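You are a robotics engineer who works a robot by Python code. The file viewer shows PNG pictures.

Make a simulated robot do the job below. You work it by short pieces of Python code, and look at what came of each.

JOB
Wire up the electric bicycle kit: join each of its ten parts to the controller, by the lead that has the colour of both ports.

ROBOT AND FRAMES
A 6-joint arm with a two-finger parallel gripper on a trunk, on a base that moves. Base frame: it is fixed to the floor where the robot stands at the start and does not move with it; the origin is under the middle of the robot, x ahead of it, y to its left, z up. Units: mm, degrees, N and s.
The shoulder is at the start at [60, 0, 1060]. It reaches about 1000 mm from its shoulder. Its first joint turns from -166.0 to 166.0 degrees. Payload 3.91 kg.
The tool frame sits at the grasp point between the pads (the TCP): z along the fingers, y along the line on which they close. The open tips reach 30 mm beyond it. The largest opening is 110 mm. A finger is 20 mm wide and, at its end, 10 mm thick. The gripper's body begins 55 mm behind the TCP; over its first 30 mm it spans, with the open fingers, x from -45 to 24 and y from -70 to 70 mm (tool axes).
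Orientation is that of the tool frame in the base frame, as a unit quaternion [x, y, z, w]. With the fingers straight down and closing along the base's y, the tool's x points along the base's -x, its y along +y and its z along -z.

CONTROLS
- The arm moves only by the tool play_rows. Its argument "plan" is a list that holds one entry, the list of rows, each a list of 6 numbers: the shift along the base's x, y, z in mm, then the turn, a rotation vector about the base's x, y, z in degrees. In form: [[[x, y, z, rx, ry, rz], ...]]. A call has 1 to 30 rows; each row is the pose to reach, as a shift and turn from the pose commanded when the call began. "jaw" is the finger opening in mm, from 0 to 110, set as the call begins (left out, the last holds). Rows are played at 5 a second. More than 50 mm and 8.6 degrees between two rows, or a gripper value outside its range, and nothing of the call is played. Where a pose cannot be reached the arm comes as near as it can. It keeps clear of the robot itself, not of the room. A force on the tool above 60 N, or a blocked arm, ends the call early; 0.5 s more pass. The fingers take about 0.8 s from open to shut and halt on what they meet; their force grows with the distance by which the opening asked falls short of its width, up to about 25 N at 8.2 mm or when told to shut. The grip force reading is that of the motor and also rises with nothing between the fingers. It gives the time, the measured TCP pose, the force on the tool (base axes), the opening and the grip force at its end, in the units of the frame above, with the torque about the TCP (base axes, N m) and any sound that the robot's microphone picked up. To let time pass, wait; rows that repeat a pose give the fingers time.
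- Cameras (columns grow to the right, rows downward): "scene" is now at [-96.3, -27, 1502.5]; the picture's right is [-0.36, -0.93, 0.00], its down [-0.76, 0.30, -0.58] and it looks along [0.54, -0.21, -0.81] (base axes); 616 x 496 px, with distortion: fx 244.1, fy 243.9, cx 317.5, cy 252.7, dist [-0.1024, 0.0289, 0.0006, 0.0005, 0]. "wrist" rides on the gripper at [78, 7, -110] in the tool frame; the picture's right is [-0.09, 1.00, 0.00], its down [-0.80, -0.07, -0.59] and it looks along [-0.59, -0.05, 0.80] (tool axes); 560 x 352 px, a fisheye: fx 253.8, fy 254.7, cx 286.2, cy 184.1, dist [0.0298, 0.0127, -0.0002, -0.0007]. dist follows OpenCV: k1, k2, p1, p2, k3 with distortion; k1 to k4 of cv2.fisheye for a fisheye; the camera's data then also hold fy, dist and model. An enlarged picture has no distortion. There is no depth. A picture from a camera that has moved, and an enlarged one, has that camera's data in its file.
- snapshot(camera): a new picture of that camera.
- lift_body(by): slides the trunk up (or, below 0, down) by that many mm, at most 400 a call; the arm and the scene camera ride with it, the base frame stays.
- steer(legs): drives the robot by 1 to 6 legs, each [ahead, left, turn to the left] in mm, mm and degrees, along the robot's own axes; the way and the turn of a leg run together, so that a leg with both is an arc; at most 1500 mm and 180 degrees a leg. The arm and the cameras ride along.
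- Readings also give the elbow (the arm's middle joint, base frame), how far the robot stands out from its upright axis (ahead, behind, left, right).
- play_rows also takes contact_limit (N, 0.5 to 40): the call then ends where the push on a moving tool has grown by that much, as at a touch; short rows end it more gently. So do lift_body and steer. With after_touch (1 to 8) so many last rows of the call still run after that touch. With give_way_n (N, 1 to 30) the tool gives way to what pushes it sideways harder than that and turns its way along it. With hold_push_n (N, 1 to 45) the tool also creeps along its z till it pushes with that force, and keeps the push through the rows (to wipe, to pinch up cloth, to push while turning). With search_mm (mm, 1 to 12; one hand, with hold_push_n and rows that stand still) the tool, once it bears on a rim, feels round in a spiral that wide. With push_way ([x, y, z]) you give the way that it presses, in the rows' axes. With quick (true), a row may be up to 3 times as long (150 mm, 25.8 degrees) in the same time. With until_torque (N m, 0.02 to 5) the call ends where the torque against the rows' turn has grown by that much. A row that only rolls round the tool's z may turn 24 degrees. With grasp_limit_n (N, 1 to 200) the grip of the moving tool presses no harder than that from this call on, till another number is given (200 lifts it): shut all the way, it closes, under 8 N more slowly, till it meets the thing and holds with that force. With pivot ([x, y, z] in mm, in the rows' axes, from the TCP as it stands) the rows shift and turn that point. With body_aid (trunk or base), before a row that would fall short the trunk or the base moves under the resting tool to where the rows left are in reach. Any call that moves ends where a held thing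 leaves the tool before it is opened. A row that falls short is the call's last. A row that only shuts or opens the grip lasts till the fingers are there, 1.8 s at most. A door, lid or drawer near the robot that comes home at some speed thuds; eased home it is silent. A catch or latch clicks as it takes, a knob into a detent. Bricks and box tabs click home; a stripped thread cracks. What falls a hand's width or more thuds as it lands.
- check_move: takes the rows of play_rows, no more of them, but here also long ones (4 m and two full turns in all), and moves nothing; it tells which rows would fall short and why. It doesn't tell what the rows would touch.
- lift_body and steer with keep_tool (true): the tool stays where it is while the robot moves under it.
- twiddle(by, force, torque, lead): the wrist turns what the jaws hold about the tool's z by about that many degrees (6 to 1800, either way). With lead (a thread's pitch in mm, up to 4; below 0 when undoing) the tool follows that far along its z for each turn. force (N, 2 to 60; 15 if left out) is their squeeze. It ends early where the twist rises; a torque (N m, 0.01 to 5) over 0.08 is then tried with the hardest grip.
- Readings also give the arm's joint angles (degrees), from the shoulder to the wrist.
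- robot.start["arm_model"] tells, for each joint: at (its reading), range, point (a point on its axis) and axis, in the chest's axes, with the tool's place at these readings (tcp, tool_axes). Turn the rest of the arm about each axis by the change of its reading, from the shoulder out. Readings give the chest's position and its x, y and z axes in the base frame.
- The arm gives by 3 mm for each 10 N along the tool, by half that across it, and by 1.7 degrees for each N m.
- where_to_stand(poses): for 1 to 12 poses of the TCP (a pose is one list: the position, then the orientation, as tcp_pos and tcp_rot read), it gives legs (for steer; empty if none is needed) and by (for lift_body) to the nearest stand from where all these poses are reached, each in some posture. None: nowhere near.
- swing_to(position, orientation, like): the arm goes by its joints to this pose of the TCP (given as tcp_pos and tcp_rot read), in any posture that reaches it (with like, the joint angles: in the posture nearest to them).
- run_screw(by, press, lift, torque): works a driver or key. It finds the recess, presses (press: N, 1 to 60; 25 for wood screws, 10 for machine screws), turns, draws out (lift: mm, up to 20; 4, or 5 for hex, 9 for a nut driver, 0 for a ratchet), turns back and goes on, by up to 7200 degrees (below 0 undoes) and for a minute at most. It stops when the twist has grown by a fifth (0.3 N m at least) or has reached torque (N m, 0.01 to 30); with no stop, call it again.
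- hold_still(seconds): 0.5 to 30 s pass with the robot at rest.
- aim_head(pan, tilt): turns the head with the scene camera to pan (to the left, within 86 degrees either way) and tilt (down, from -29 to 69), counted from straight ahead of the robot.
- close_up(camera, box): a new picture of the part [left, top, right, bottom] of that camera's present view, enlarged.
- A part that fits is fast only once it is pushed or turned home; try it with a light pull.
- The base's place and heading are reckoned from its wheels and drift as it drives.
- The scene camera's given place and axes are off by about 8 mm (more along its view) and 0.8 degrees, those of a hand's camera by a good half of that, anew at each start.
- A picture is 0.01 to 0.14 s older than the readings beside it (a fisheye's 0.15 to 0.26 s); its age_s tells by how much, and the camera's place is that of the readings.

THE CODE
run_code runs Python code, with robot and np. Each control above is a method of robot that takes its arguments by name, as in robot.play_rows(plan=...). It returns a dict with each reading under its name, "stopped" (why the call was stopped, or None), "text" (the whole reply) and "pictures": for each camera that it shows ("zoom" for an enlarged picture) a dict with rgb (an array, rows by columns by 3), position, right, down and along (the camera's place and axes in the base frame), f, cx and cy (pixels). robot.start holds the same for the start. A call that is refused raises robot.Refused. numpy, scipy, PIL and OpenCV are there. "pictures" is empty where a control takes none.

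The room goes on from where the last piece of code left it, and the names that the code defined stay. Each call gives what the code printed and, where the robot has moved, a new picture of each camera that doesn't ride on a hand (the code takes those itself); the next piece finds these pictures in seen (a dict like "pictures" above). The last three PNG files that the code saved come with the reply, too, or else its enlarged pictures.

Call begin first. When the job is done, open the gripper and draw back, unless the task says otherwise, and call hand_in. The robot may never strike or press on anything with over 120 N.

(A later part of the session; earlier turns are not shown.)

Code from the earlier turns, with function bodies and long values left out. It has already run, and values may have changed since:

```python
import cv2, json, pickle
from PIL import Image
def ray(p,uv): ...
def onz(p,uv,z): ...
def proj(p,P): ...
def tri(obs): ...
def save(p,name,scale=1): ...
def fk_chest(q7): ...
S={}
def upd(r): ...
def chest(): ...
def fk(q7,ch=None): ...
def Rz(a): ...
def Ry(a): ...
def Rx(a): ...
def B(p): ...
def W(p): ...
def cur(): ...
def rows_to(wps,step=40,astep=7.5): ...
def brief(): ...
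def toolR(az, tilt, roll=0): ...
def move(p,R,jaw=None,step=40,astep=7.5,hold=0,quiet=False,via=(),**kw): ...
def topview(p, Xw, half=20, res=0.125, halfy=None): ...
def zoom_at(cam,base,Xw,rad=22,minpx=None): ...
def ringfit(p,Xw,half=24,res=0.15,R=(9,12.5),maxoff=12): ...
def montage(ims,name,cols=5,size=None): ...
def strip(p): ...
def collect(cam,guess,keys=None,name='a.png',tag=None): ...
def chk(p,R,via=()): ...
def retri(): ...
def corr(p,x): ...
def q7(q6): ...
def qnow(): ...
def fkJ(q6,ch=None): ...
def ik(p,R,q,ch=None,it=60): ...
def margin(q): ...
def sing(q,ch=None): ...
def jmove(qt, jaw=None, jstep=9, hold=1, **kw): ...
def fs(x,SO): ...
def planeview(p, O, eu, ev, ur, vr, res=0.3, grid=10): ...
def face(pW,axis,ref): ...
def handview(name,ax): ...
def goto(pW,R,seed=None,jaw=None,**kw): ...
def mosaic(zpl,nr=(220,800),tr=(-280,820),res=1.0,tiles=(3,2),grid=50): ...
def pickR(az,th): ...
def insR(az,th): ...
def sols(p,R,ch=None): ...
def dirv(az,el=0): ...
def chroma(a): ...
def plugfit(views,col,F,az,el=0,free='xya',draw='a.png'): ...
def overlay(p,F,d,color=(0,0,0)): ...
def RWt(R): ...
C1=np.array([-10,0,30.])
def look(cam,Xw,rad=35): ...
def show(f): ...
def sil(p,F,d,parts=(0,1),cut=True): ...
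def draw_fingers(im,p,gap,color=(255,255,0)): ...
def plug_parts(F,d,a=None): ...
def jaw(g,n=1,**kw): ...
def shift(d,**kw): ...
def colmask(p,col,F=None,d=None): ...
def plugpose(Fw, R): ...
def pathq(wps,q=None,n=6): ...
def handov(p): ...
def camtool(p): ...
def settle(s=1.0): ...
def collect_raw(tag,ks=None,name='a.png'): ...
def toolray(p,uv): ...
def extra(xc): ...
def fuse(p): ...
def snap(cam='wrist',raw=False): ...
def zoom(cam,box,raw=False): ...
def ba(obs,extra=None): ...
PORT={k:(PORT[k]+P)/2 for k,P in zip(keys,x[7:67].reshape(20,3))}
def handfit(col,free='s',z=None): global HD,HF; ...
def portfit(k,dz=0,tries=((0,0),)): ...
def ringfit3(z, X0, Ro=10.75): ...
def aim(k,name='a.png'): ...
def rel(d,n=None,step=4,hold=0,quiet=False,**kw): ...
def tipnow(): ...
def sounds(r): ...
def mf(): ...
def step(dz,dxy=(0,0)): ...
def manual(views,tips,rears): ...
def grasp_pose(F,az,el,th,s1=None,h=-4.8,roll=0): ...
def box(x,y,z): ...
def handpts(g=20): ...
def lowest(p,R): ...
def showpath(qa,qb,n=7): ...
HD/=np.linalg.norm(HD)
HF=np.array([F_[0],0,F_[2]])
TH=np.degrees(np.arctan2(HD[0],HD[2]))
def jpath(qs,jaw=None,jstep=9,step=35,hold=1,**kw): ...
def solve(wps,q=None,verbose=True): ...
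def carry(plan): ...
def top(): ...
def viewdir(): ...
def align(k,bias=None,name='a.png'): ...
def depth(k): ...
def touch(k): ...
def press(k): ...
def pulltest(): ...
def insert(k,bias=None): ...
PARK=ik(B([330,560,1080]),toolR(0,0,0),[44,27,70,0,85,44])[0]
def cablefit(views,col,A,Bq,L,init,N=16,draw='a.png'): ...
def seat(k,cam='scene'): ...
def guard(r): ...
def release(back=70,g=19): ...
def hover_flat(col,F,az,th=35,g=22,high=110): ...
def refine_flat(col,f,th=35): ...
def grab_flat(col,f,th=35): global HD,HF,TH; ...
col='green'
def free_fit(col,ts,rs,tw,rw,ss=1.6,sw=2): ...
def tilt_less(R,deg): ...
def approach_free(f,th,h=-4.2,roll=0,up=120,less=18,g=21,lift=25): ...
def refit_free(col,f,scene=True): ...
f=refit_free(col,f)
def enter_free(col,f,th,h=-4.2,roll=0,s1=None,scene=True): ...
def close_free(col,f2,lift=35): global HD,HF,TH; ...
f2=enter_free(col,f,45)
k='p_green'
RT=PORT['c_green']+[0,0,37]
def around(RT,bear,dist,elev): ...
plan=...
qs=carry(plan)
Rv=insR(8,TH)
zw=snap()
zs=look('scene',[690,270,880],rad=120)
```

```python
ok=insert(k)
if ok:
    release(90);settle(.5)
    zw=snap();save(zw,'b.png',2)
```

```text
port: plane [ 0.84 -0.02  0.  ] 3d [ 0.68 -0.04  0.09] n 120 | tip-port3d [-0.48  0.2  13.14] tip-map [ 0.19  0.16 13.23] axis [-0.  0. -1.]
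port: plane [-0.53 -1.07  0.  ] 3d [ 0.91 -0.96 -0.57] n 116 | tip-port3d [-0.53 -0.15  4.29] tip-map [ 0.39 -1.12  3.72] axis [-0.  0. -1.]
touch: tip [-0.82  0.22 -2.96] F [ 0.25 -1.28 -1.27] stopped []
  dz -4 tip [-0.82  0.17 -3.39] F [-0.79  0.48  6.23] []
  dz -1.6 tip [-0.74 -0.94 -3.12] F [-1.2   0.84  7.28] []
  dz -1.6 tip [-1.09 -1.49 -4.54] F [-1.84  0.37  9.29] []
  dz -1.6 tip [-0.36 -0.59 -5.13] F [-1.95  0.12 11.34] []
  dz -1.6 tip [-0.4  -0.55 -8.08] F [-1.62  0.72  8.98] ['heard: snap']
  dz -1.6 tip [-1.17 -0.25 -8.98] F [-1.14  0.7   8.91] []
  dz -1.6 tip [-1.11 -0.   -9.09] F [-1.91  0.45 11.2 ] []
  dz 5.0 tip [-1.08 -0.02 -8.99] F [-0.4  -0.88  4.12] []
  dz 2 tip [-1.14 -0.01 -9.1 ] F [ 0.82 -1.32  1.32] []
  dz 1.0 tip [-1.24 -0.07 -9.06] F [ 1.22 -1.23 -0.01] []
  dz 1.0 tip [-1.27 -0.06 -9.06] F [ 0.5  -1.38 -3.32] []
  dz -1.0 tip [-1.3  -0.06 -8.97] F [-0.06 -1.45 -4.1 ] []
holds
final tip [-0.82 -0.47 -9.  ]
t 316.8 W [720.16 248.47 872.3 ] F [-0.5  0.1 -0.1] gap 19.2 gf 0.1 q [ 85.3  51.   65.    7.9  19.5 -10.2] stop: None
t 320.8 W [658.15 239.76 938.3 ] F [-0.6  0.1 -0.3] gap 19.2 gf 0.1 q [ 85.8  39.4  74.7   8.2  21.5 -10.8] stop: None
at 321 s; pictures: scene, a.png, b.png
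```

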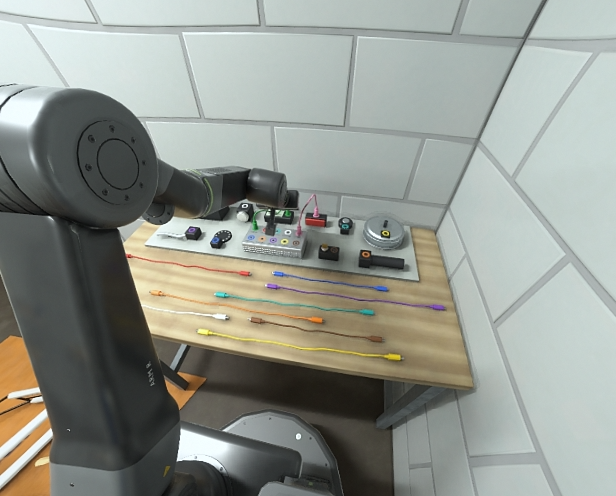

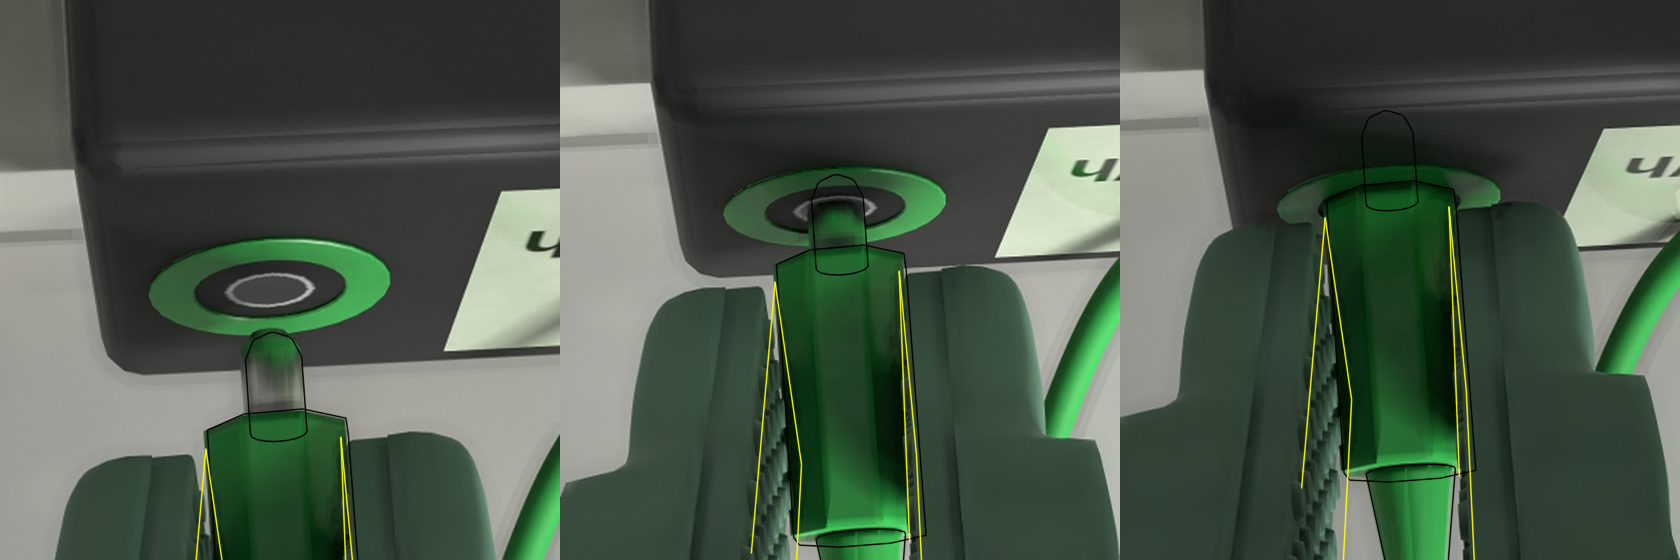

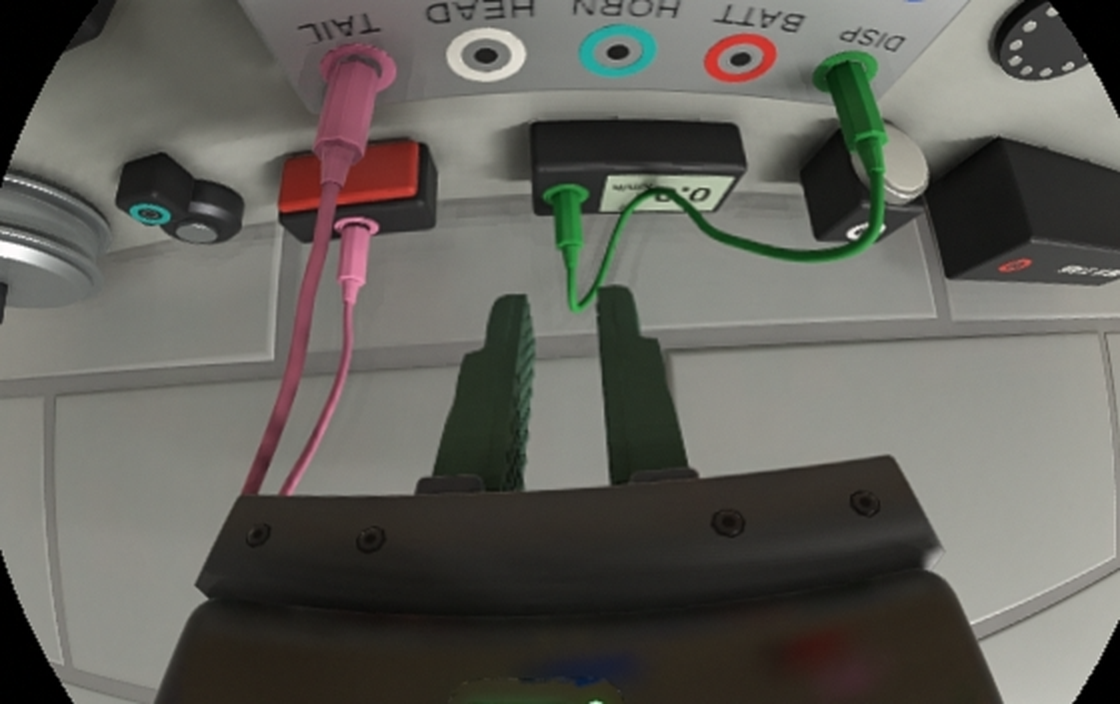

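```python
def rise(d=(-40,0,80)): guard(rel(d,step=5,contact_limit=4))
def park(via=None):
    p=W(cur()[0]);jpath(solve([([min(p[0],540),p[1],max(p[2],1060)],tilt_less(cur()[1],20))],verbose=False)+[PARK]);settle(.5)
rise((-50,15,70));park()
zs=look('scene',[660,250,880],rad=170);save(zs,'c.png',1.6)
col='white'
f,ph,R,qg=hover_flat(col,[333,309,806],-87)
Image.fromarray(f['ims'][0]).save('b.png')
jpath([qg],jaw=22);move(ph,R,hold=1)
f=refine_flat(col,f)
grab_flat(col,f)
```

```text
t 325.3 W [ 608.28  255.02 1006.8 ] F [0.3 0.  0.5] gap 19.2 gf 0.1 q [83.6 29.  80.   3.3 26.4 -4.6] stop: None
t 329.6 W [ 328.16  560.55 1080.9 ] F [ 0.2 -0.1  0. ] gap 19.2 gf 0.0 q [40.3 20.6 70.3 -0.2 88.8 49.2] stop: None
{'F': array([334.82, 312.05, 806.  ]), 'az': -86.41, 'el': 0.0, 'score': 0.91}
t 333.7 W [331.3  365.22 964.6 ] F [-0.2  1.   0.7] gap 22.4 gf 0.1 q [ 43.5  30.   99.5 -37.6  93.3 -35.1] stop: None
t 334.8 W [330.32 366.27 854.6 ] F [-0.5  0.1 -0.3] gap 22.4 gf 0.0 q [ 43.5  41.8 104.  -38.2  80.5 -24.8] stop: None
{'F': array([335.07, 309.5 , 806.  ]), 'az': -86.28, 'el': 0.0, 'score': 0.9}
{'F': array([335.05, 307.5 , 806.  ]), 'az': -83.2, 'el': 0.0, 'score': 0.41}
Traceback (most recent call last):
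  File "code68", line 12, in <module>
    grab_flat(col,f)
    ~~~~~~~~~^^^^^^^
  File "code59", line 27, in grab_flat
    f=refine_flat(col,f);pt,Rt=f['ims'] and look('wrist',f['F'])['tcp']
  File "code59", line 21, in refine_flat
    assert f2['score']>.5 and np.linalg.norm(f2['F']-f['F'])<6
           ^^^^^^^^^^^^^^^^^^^^^^^^^^^^^^^^^^^^^^^^^^^^^^^^^^^
AssertionError
at 337 s; pictures: scene, c.png, b.png
```

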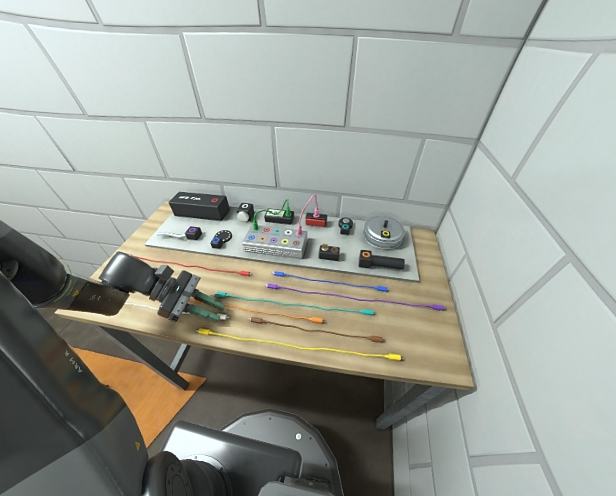

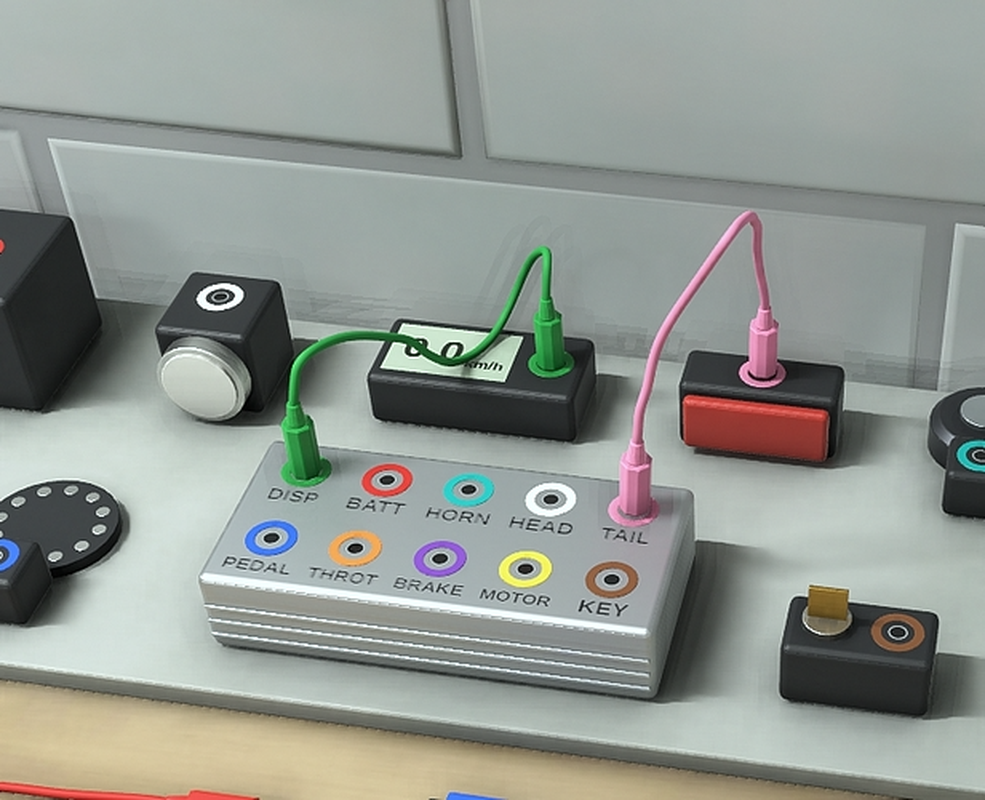

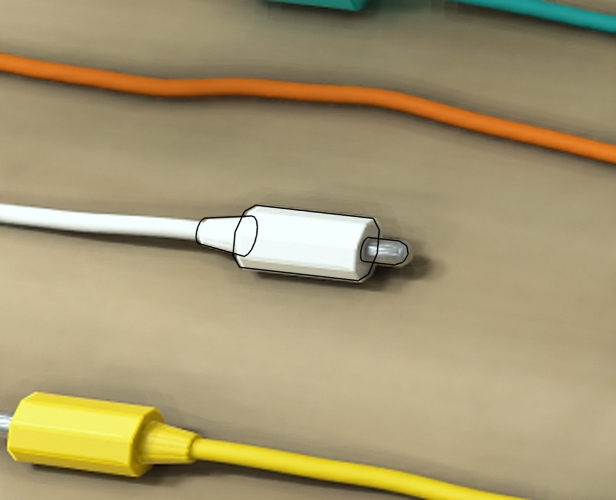

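```python
zw=look('wrist',f['F']-dirv(f['az'])*13,rad=32)
m=colmask(zw,'white');hsv=cv2.cvtColor(zw['rgb'].astype(np.float32)/255,cv2.COLOR_RGB2HSV)
montage([overlay(zw,f['F'],dirv(f['az'])),np.repeat((m*255).astype(np.uint8)[...,None],3,2),np.repeat((hsv[...,1]*400).clip(0,255).astype(np.uint8)[...,None],3,2)],'a.png')
u=proj(zw,B(f['F']-dirv(f['az'])*13)).astype(int);print(hsv[u[1]-60:u[1]+120:20,u[0]],hsv[u[1],u[0]-80:u[0]+80:10])
```

```text
[[42.86  0.1   0.82]
 [40.    0.12  0.81]
 [41.74  0.11  0.78]
 [40.    0.12  0.76]
 [41.54  0.14  0.75]
 [39.23  0.14  0.72]
 [40.    0.15  0.7 ]
 [37.24  0.16  0.69]
 [36.77  0.18  0.67]] [[35.74  0.4   0.46]
 [35.22  0.4   0.45]
 [34.    0.41  0.29]
 [34.55  0.19  0.69]
 [38.71  0.18  0.69]
 [38.71  0.18  0.69]
 [39.23  0.15  0.67]
 [38.4   0.13  0.73]
 [40.    0.12  0.76]
 [38.4   0.12  0.8 ]
 [42.5   0.11  0.82]
 [38.    0.14  0.81]
 [38.    0.14  0.84]
 [40.71  0.13  0.85]
 [33.85  0.38  0.4 ]
 [33.33  0.42  0.42]]
at 337 s; pictures: a.png
```

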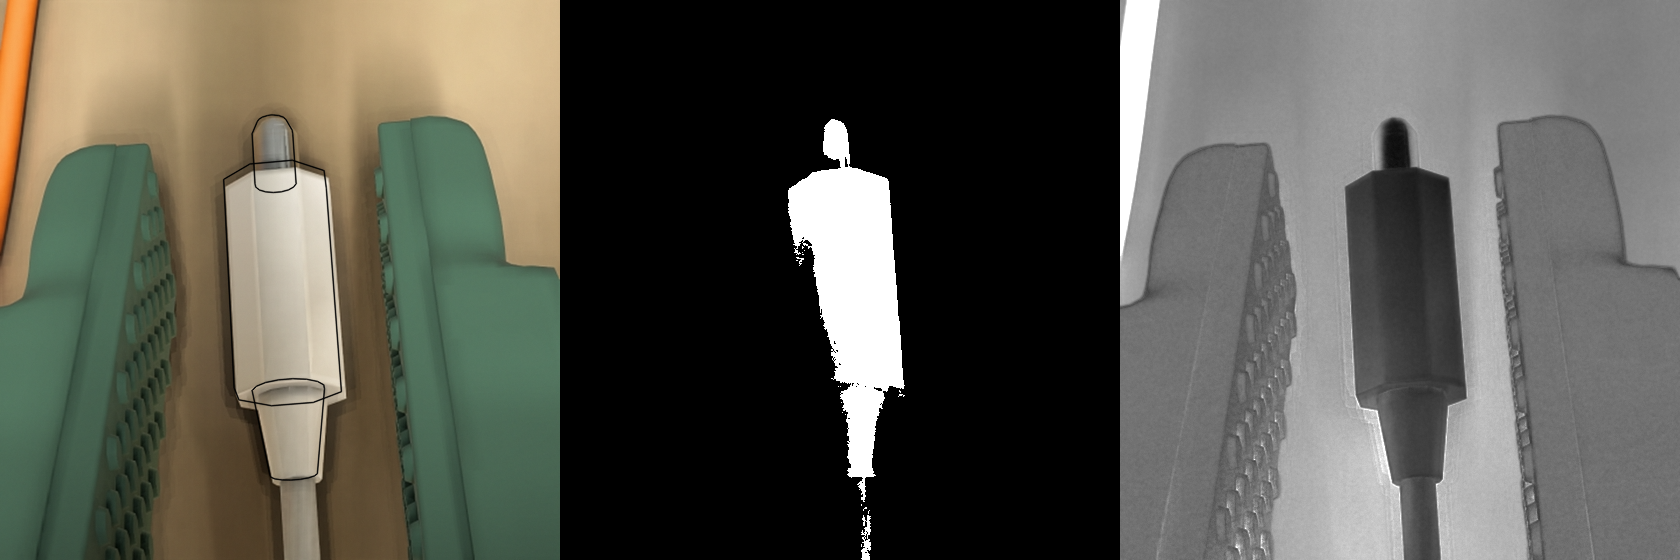

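```python
_colmask=colmask
def colmask(p,col,F=None,d=None):
    if col!='white': return _colmask(p,col)
    hsv=cv2.cvtColor(cv2.GaussianBlur(p['rgb'],(0,0),0.8).astype(np.float32)/255,cv2.COLOR_RGB2HSV)
    m=((hsv[...,1]<0.72*np.median(hsv[...,1]))&(hsv[...,2]>.3)).astype(np.uint8)
    if F is not None:   # leave out the metal pin
        r_=6.25*p['f']/np.linalg.norm(B(F)-p['position']);n=int(r_*1.05)|1
        m=m&cv2.dilate(cv2.morphologyEx(m,cv2.MORPH_OPEN,cv2.getStructuringElement(cv2.MORPH_ELLIPSE,(n,n))),np.ones((5,5),np.uint8))
    return m.astype(np.float32)
_handfit=handfit
def handfit(col,free='s',z=None):
    if col!='white': return _handfit(col,free,z)
    global colmask
    cm=colmask
    pc,Rc=cur();Fw=W(pc+Rc@HF)
    colmask=lambda p,c,F=None,d=None: cm(p,c,Fw,None)
    try: return _handfit(col,free,z)
    finally: colmask=cm
grab_flat(col,f)
```

```text
{'F': array([335.17, 309.65, 806.  ]), 'az': -85.35, 'el': 0.0, 'score': 0.63}
corr [ -0.04   0.17 -14.39]
corner z 800.1904285747908 True
{'F': array([335.16, 307.22, 806.19]), 'az': -86.16, 'el': 0.0, 'score': 0.51}
in hand [ 4.79 -0.08 40.66] [ 0.57 -0.01  0.82]
t 343.2 W [333.35 343.4  826.4 ] F [0.2 0.6 2.9] gap 11.3 gf 24.9 q [ 46.   44.5 107.1 -41.   75.2 -22.3] stop: None
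t 344.5 W [331.83 347.15 860.2 ] F [-0.3  1.   0.3] gap 11.4 gf 24.4 q [ 45.4  40.1 106.2 -39.8  79.2 -25.7] stop: None
slip [-0.77 -0.43]
finger end above the face 4.973079421987278 TH 34.999516316532066
at 345 s; pictures: scene, a.png
```

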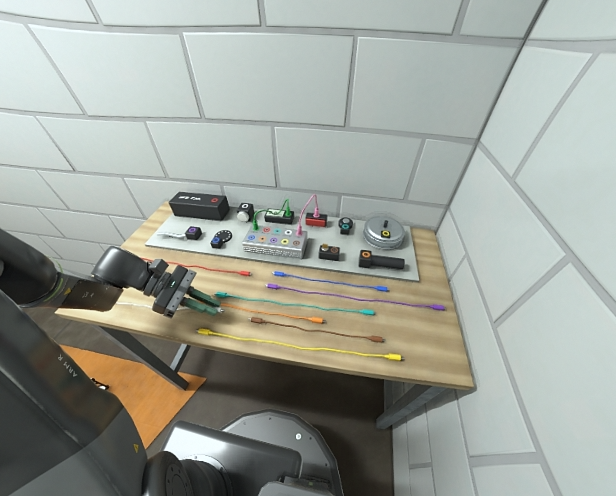

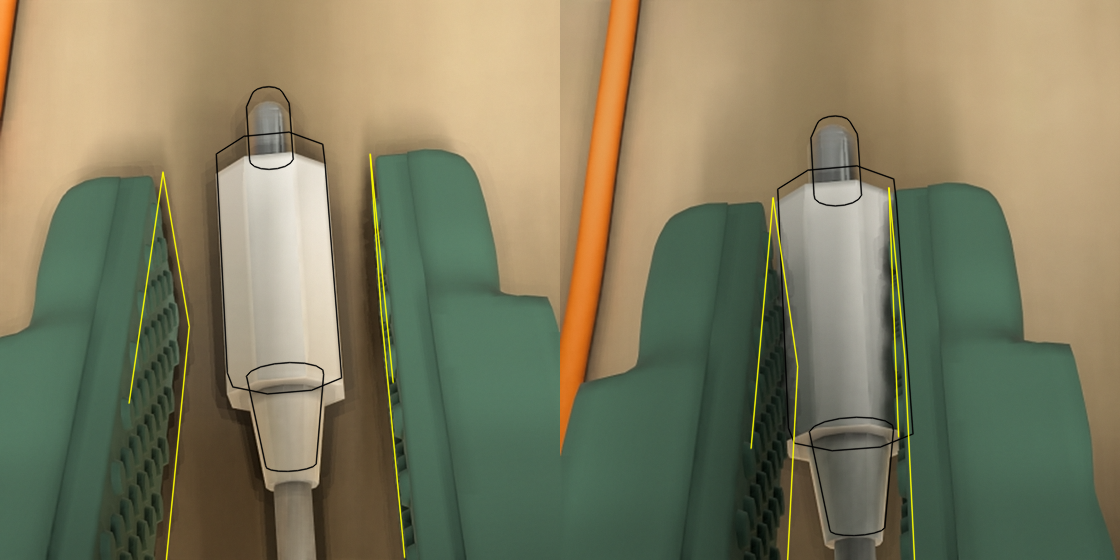

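```python
HF=HF-HD*1.6
k='c_white'
qs=carry([([345,370,875],90,-20),([420,440,885],95,15),([470,420,880],100,TH),([480,330,875],90,TH),([490,215,878],60,TH),([560,215,890],30,TH),(PORT[k]+[0,0,28],15,TH)])
jpath(qs[:4],step=20);settle(.5)
zs=look('scene',[420,500,830],rad=220);save(zs,'b.png',1.3)
jpath(qs[4:],step=20);settle(.5)
zs=look('scene',[520,350,850],rad=200);save(zs,'c.png',1.3)
Rv=insR(15,TH);move(plugpose(PORT[k]+[0,0,22],Rv),Rv,hold=2);settle(.5)
X,tip,z=aim(k)
```

```text
[ 52.  25.  99. -17.  69. -45.] sing 113 lowz 835 maxn 401
[ 66.  28.  85.  16.  63. -78.] sing 110 lowz 874 maxn 481
[  80.   36.   75.   37.   73. -103.] sing 110 lowz 882 maxn 542
[  90.   36.   77.   37.   72. -104.] sing 123 lowz 878 maxn 542
[102.  31.  83.  39.  60. -92.] sing 105 lowz 878 maxn 537
[ 95.  31.  83.  31.  41. -55.] sing 73 lowz 881 maxn 576
[ 89.  38.  75.  16.  33. -26.] sing 61 lowz 884 maxn 648
t 350.2 W [481.01 310.2  909.1 ] F [-0.5  0.1 -0.5] gap 11.3 gf 24.8 q [  89.9   35.6   77.4   37.    71.7 -103.8] stop: None
t 354.2 W [618.93 217.05 914.1 ] F [-0.3  0.5 -0.1] gap 11.3 gf 25.2 q [ 89.5  38.3  75.4  16.3  32.8 -26.5] stop: None
t 355.4 W [618.5  217.84 907.6 ] F [-0.2 -0.5  0.8] gap 11.3 gf 25.0 q [ 89.3  38.7  75.8  15.7  32.5 -25.6] stop: None
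port: plane [ 0.71 -0.68  0.  ] 3d [ 1.97 -0.45 -0.81] n 120 | tip-port3d [-1.53  0.92 14.  ] tip-map [ 0.44  0.47 13.19] axis [-0. -0. -1.]
at 356 s; pictures: scene, b.png, c.png, a.png
```

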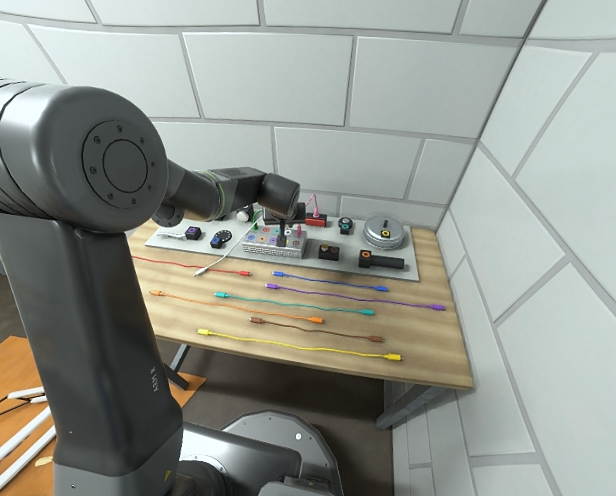

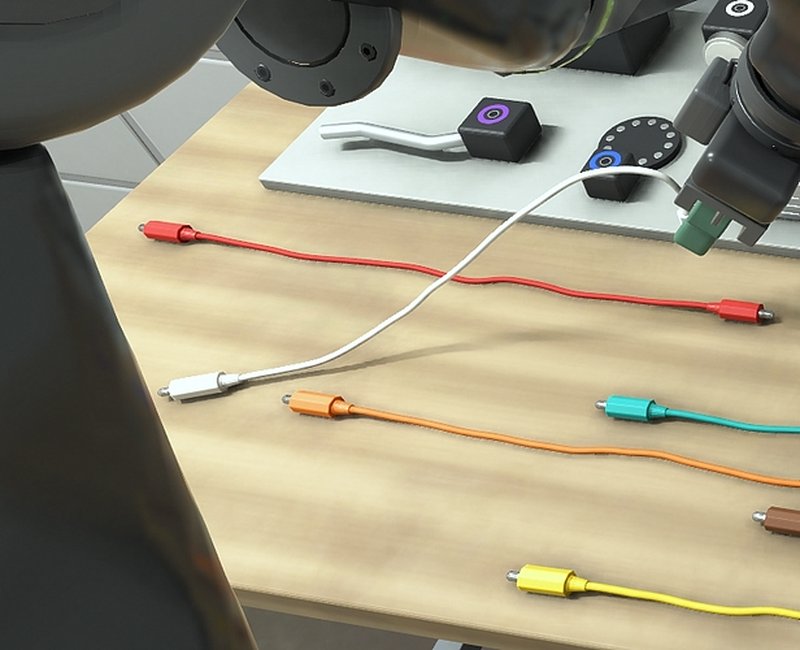

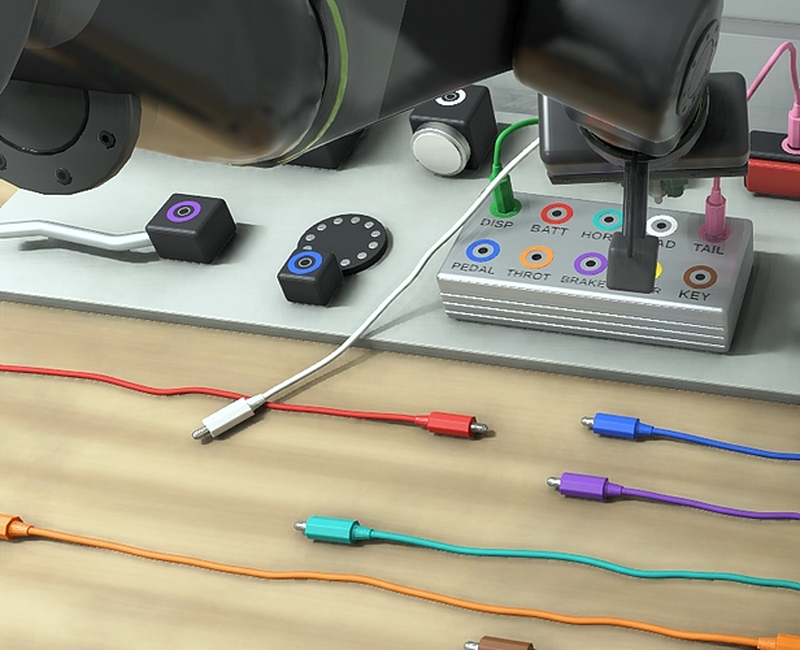

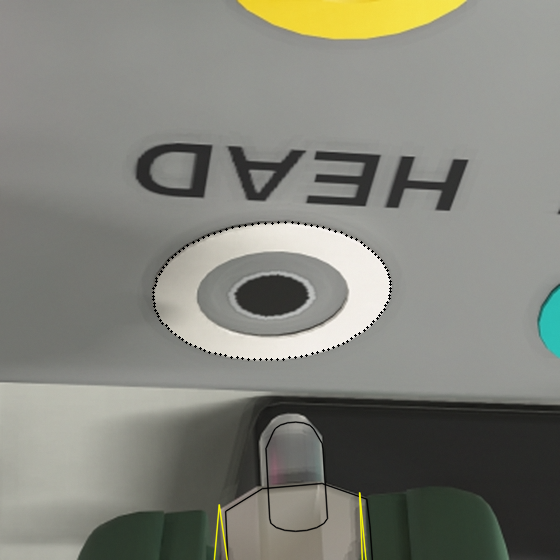

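```python
_align=align
def align(k,bias=None,name='a.png'):
    HF[1]=-0.4;return _align(k,bias)
ok=insert(k)
if ok:
    release();rise((-35,0,60));settle(.5)
    zw=snap();save(zw,'b.png',2)
    zs=look('scene',[520,380,850],rad=160);save(zs,'c.png',1.6)
```

```text
port: plane [ 0.71 -0.68  0.  ] 3d [ 1.97 -0.45 -0.81] n 120 | tip-port3d [-1.43  0.53 14.  ] tip-map [ 0.54  0.08 13.19] axis [-0. -0. -1.]
port: plane [-0.94 -0.64  0.  ] 3d [ 0.51 -0.38 -0.85] n 110 | tip-port3d [-0.94 -0.4   3.91] tip-map [-0.44 -0.78  3.06] axis [-0. -0. -1.]
touch: tip [ 0.52 -0.84 -4.04] F [ 1.03 -0.51 -0.59] stopped []
  dz -4 tip [ 0.58 -1.39 -4.75] F [-0.11 -0.29  7.17] []
  dz -1.6 tip [ 1.64 -1.55 -4.58] F [-0.2  -0.22  8.86] []
  dz -1.6 tip [ 0.07 -1.92 -5.24] F [-0.98 -0.24 10.95] []
  dz -1.6 tip [ 0.84 -1.   -7.14] F [-0.4  -0.43  8.95] []
  dz -1.6 tip [  1.49  -0.44 -10.05] F [-0.6   0.8   9.21] ['heard: snap']
  dz -1.6 tip [  1.51  -0.45 -10.01] F [-0.77  1.92 11.4 ] []
  dz 5.1 tip [  1.39  -0.47 -10.09] F [0.38 1.21 1.89] []
  dz 1.0 tip [ 1.41 -0.42 -9.98] F [ 1.56 -0.58 -0.26] []
  dz 1.0 tip [  1.36  -0.34 -10.  ] F [ 2.76  0.86 -2.51] []
  dz 1.0 tip [  1.38  -0.48 -10.  ] F [ 0.89 -0.93 -6.5 ] []
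  dz -1.0 tip [  1.38  -0.48 -10.  ] F [-0.44 -1.2  -4.83] []
holds
final tip [ 0.22 -0.66 -9.53]
t 375.2 W [617.99 217.1  886.5 ] F [-0.1  0.4  0.5] gap 19.3 gf 0.1 q [ 89.3  40.5  76.6  16.6  30.2 -26.8] stop: None
t 378.6 W [578.3 206.8 943.5] F [0.4 0.3 0.2] gap 19.3 gf 0.1 q [ 90.7  32.   80.5  16.2  34.7 -26.8] stop: None
t 381.9 W [ 545.09  206.62 1004.1 ] F [ 0.   0.8 -0.9] gap 19.3 gf 0.1 q [ 90.7  24.1  81.8  14.   41.  -24.1] stop: None
at 382 s; pictures: scene, a.png, b.png, c.png
```

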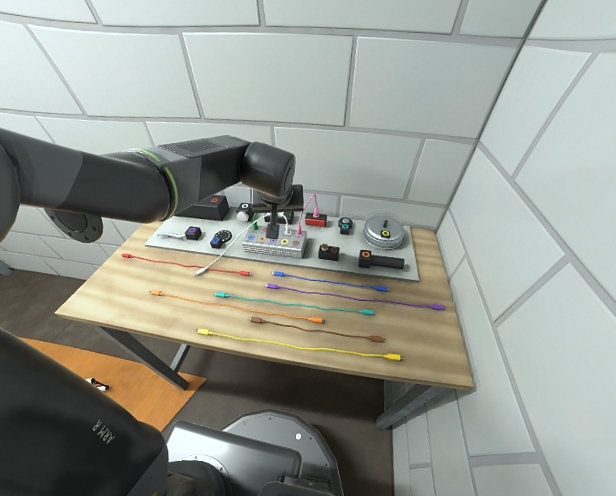

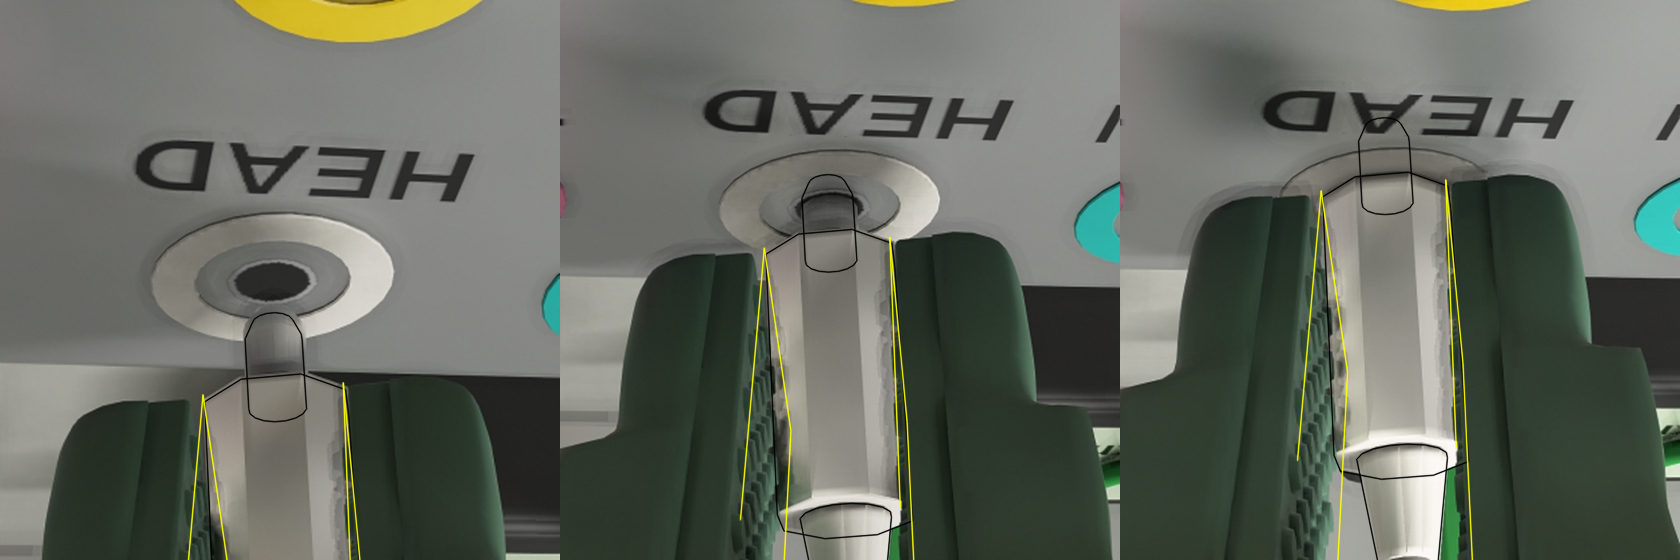

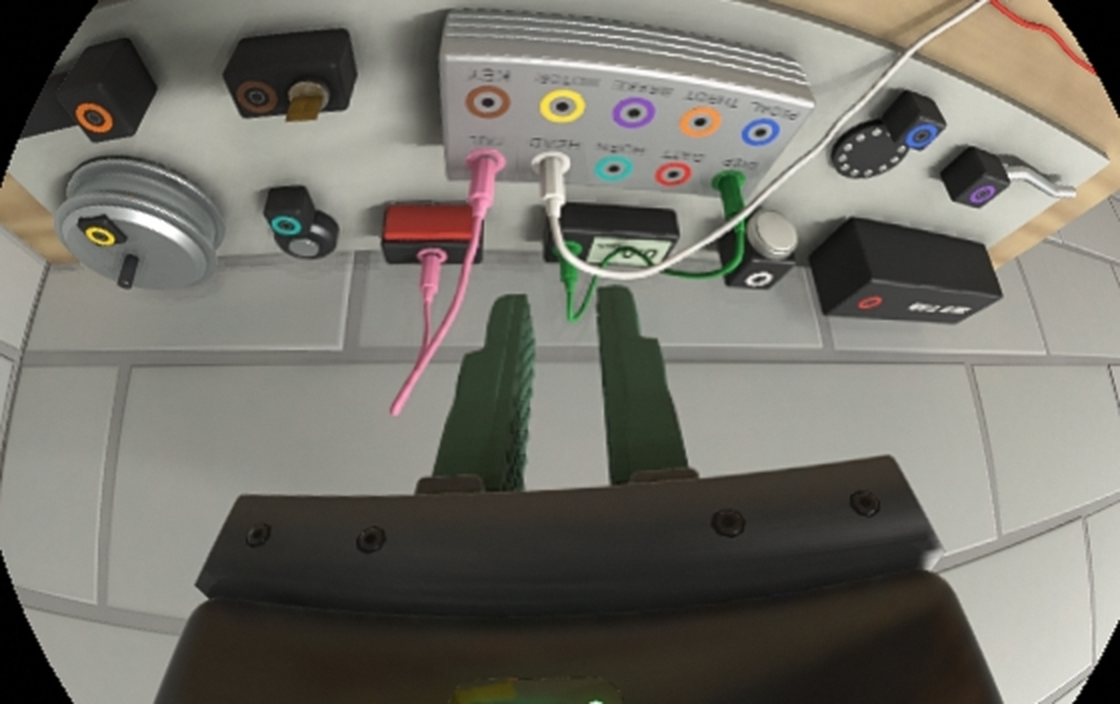

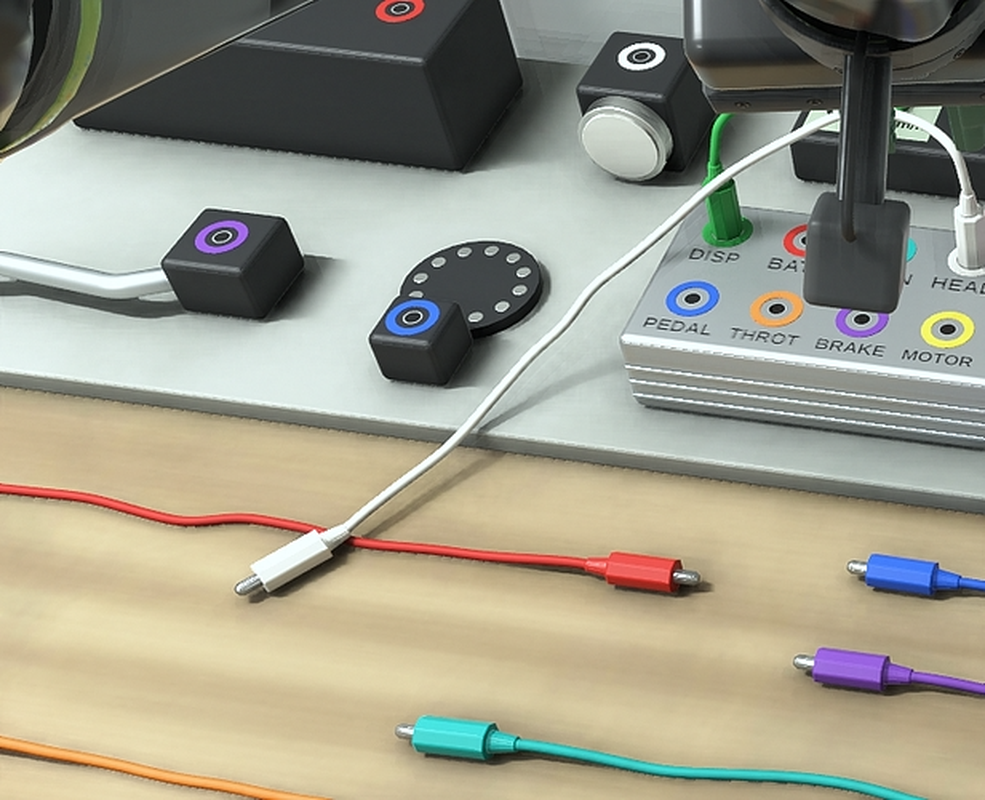

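```python
def scene_fit(col,ts,rs,el=0,ss=1.6,zF=806):
    T=W(onz(zs,np.array(ts)/ss,zF+9.5*np.sin(np.radians(el))));Q=W(onz(zs,np.array(rs)/ss,zF-36*np.sin(np.radians(el))));d=T-Q
    az=np.degrees(np.arctan2(d[1],d[0]));F=T-dirv(az,el)*9.5;print(F,az,np.linalg.norm(d))
    f=plugfit([look('scene',F-dirv(az,el)*13,rad=45)],col,F,az,el);show(f);return f
f=scene_fit(col,(236,590),(346,533),el=-2)
approach_free(f,38,less=15)
f=refit_free(col,f)
def footprint(f,th,h=-4.2,roll=0,s1=None,g=21,name='b.png',zpl=802):
    p,R=grasp_pose(f['F'],f['az'],f['el'],th,h=h,roll=roll,s1=s1);c=f['F']-dirv(f['az'])*15
    z=look('wrist',c,rad=45);O=np.array([c[0],c[1],zpl]);res=.15
    im=planeview(z,B(O),B([0,-1,0]),B([-1,0,0]),(-40,40),(-40,40),res=res,grid=0)
    for sg in (1,-1):
        P=p+np.array([[-10,sg*g/2,30],[-10,sg*(g/2+11),30]])@RWt(R).T;print(P)
        uv=np.c_[(O[1]-P[:,1]+40)/res,(O[0]-P[:,0]+40)/res].astype(int);cv2.line(im,tuple(uv[0]),tuple(uv[1]),(0,0,255),2)
    Image.fromarray(im).save(name)
footprint(f,38)
```

```text
[452.93 460.79 806.  ] 139.77113150536331 43.63946753653219
{'F': array([452.64, 463.93, 806.  ]), 'az': 139.41, 'el': -2.0, 'score': 0.58}
[ 91.  23.  80.  13.  44. -23.] sing 70 lowz 974 maxn 575
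[ 75.  45.  51.  29. 104.  57.] sing 74 lowz 938 maxn 594
[ 78.  54.  53.  36. 103.  51.] sing 114 lowz 854 maxn 604
[ 78.  58.  52.  38. 103.  49.] sing 116 lowz 825 maxn 606
t 385.8 W [497.82 425.03 971.9 ] F [0.6 0.2 0.1] gap 21.3 gf 0.0 q [ 74.9  44.8  51.6  28.7 103.6  57.1] stop: None
t 391.2 W [498.59 424.74 850.7 ] F [-0.2  0.   0.4] gap 21.3 gf 0.1 q [ 78.4  57.9  52.3  38.1 102.9  48.8] stop: None
{'F': array([450.79, 460.2 , 807.85]), 'az': 143.89, 'el': -2.11, 'score': 0.68}
[[470.84 458.57 804.28]
 [477.33 467.46 804.28]]
[[458.47 441.61 804.28]
 [451.98 432.72 804.28]]
at 392 s; pictures: scene, a.png, b.png
```

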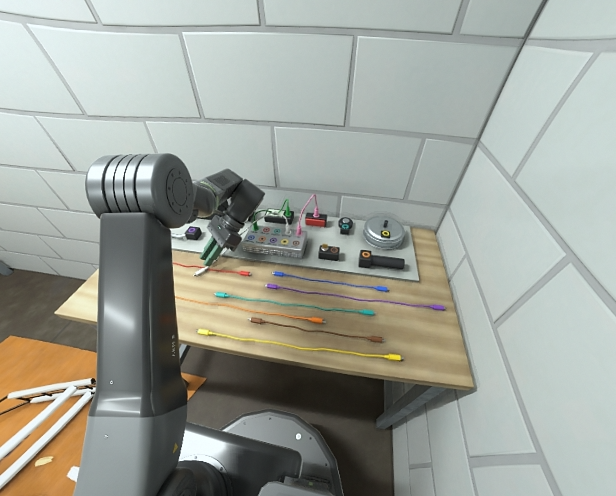

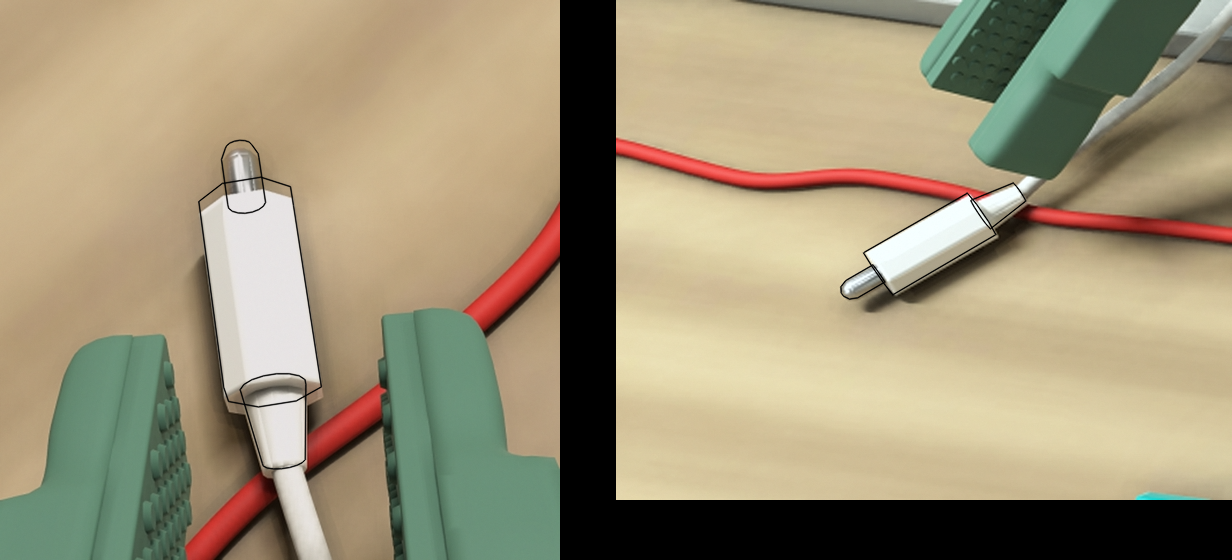

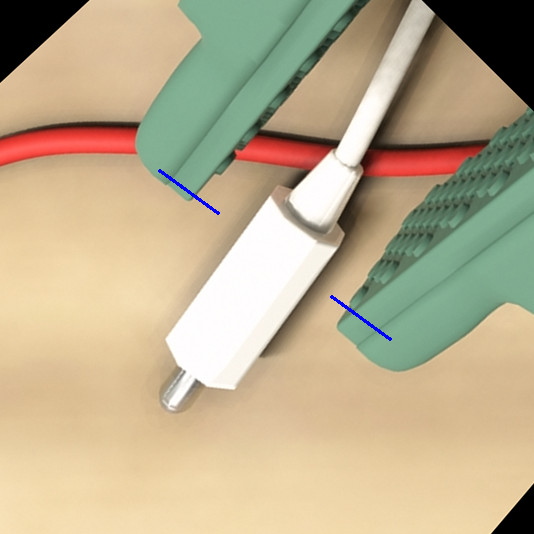

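```python
def colmask(p,col,F=None,d=None):
    if col!='white': return _colmask(p,col)
    hsv=cv2.cvtColor(cv2.GaussianBlur(p['rgb'],(0,0),0.8).astype(np.float32)/255,cv2.COLOR_RGB2HSV)
    return ((hsv[...,1]<0.72*np.median(hsv[...,1]))&(hsv[...,2]>.2)).astype(np.float32)
handfit=_handfit
_sil=sil
def sil(p,F,d,parts=(0,1),cut=True):
    return _sil(p,F,d,(0,1,2),False) if col=='white' else _sil(p,F,d,parts,cut)
f=refit_free(col,f);Image.fromarray(np.hstack([f['ims'][0][:500],f['ims'][1]])).save('c.png')
print(f['F'])
f['F'][2]=max(f['F'][2],806);
f2=enter_free(col,f,38,h=-4.0)
```

```text
{'F': array([451.19, 459.9 , 808.05]), 'az': 143.84, 'el': -2.03, 'score': 0.74}
[451.19 459.9  808.05]
t 394.6 W [478.3  439.18 832.8 ] F [ 0.9  0.3 -0.1] gap 21.3 gf 0.0 q [ 76.1  58.2  55.2  36.5 101.5  45.5] stop: None
{'F': array([452.48, 460.13, 808.05]), 'az': 143.51, 'el': -2.03, 'score': 0.79}
in hand [ 2.57  1.69 41.4 ] [0.62 0.   0.79] planned [ 3.63 -0.   40.94]
at 395 s; pictures: scene, c.png, a.png
```

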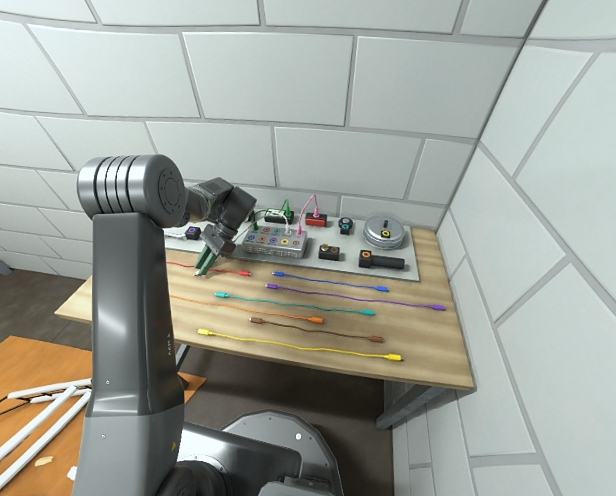

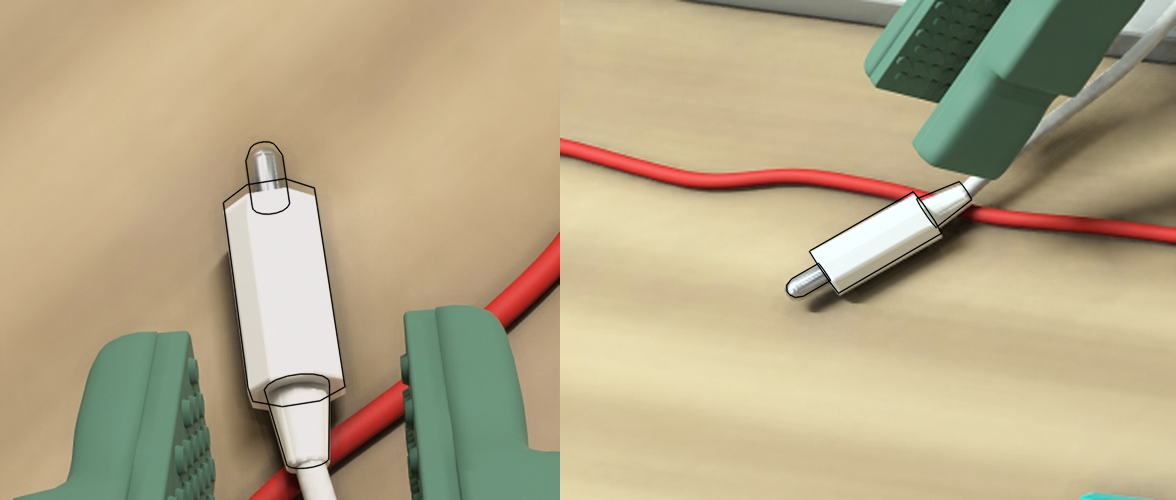

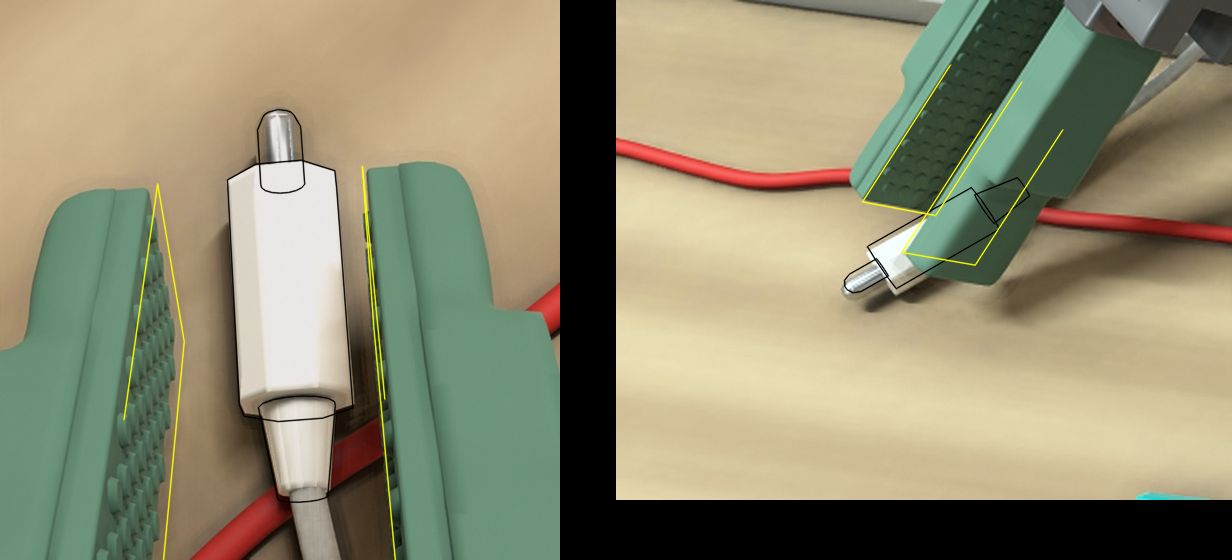

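```python
l=np.cross([0,0,1],dirv(f2['az']))
r=rel([0,0,-3.2],step=.8,contact_limit=2.5,hold=1);settle(.5)
def reenter(col,f,zF=None):
    F=f['F'].copy()
    if zF: F[2]=zF
    c=F-dirv(f['az'],f['el'])*13;v2=look('wrist',c,rad=30);pt,Rt=v2['tcp']
    f2=plugfit([v2],col,F,f['az'],f['el'],free='xya',draw=None);show(f2)
    f2['HF']=Rt.T@(B(f2['F'])-pt);f2['HD']=Rt.T@B(dirv(f2['az'],f2['el']));up=np.cross([0,1,0],f2['HD'])
    print('in hand',f2['HF'],f2['HD'],'axis above corner',(f2['HF']-C1)@up,'corner z',W(pt+Rt@C1)[2],'end above face',(f2['HF']-[10,0,30])@f2['HD'])
    v1=look('scene',c,rad=45)
    montage([draw_fingers(f2['ims'][0],v2,S['finger_gap']),draw_fingers(overlay(v1,f2['F'],dirv(f2['az'],f2['el'])),v1,S['finger_gap'])],'a.png')
    return f2
f2=reenter(col,f2,806.4)
```

```text
t 396.3 W [476.58 437.58 829.5 ] F [ 0.6 -0.4  1.3] gap 21.3 gf 0.1 q [ 76.1  58.5  55.4  36.5 101.1  45.2] stop: None
{'F': array([450.21, 459.7 , 806.4 ]), 'az': 143.49, 'el': -2.03, 'score': 0.8}
in hand [ 4.51  2.09 40.87] [0.61 0.   0.79] axis above corner 4.766335537970954 corner z 802.2599944219845 end above face 5.2073429197382035
at 397 s; pictures: scene, a.png
```

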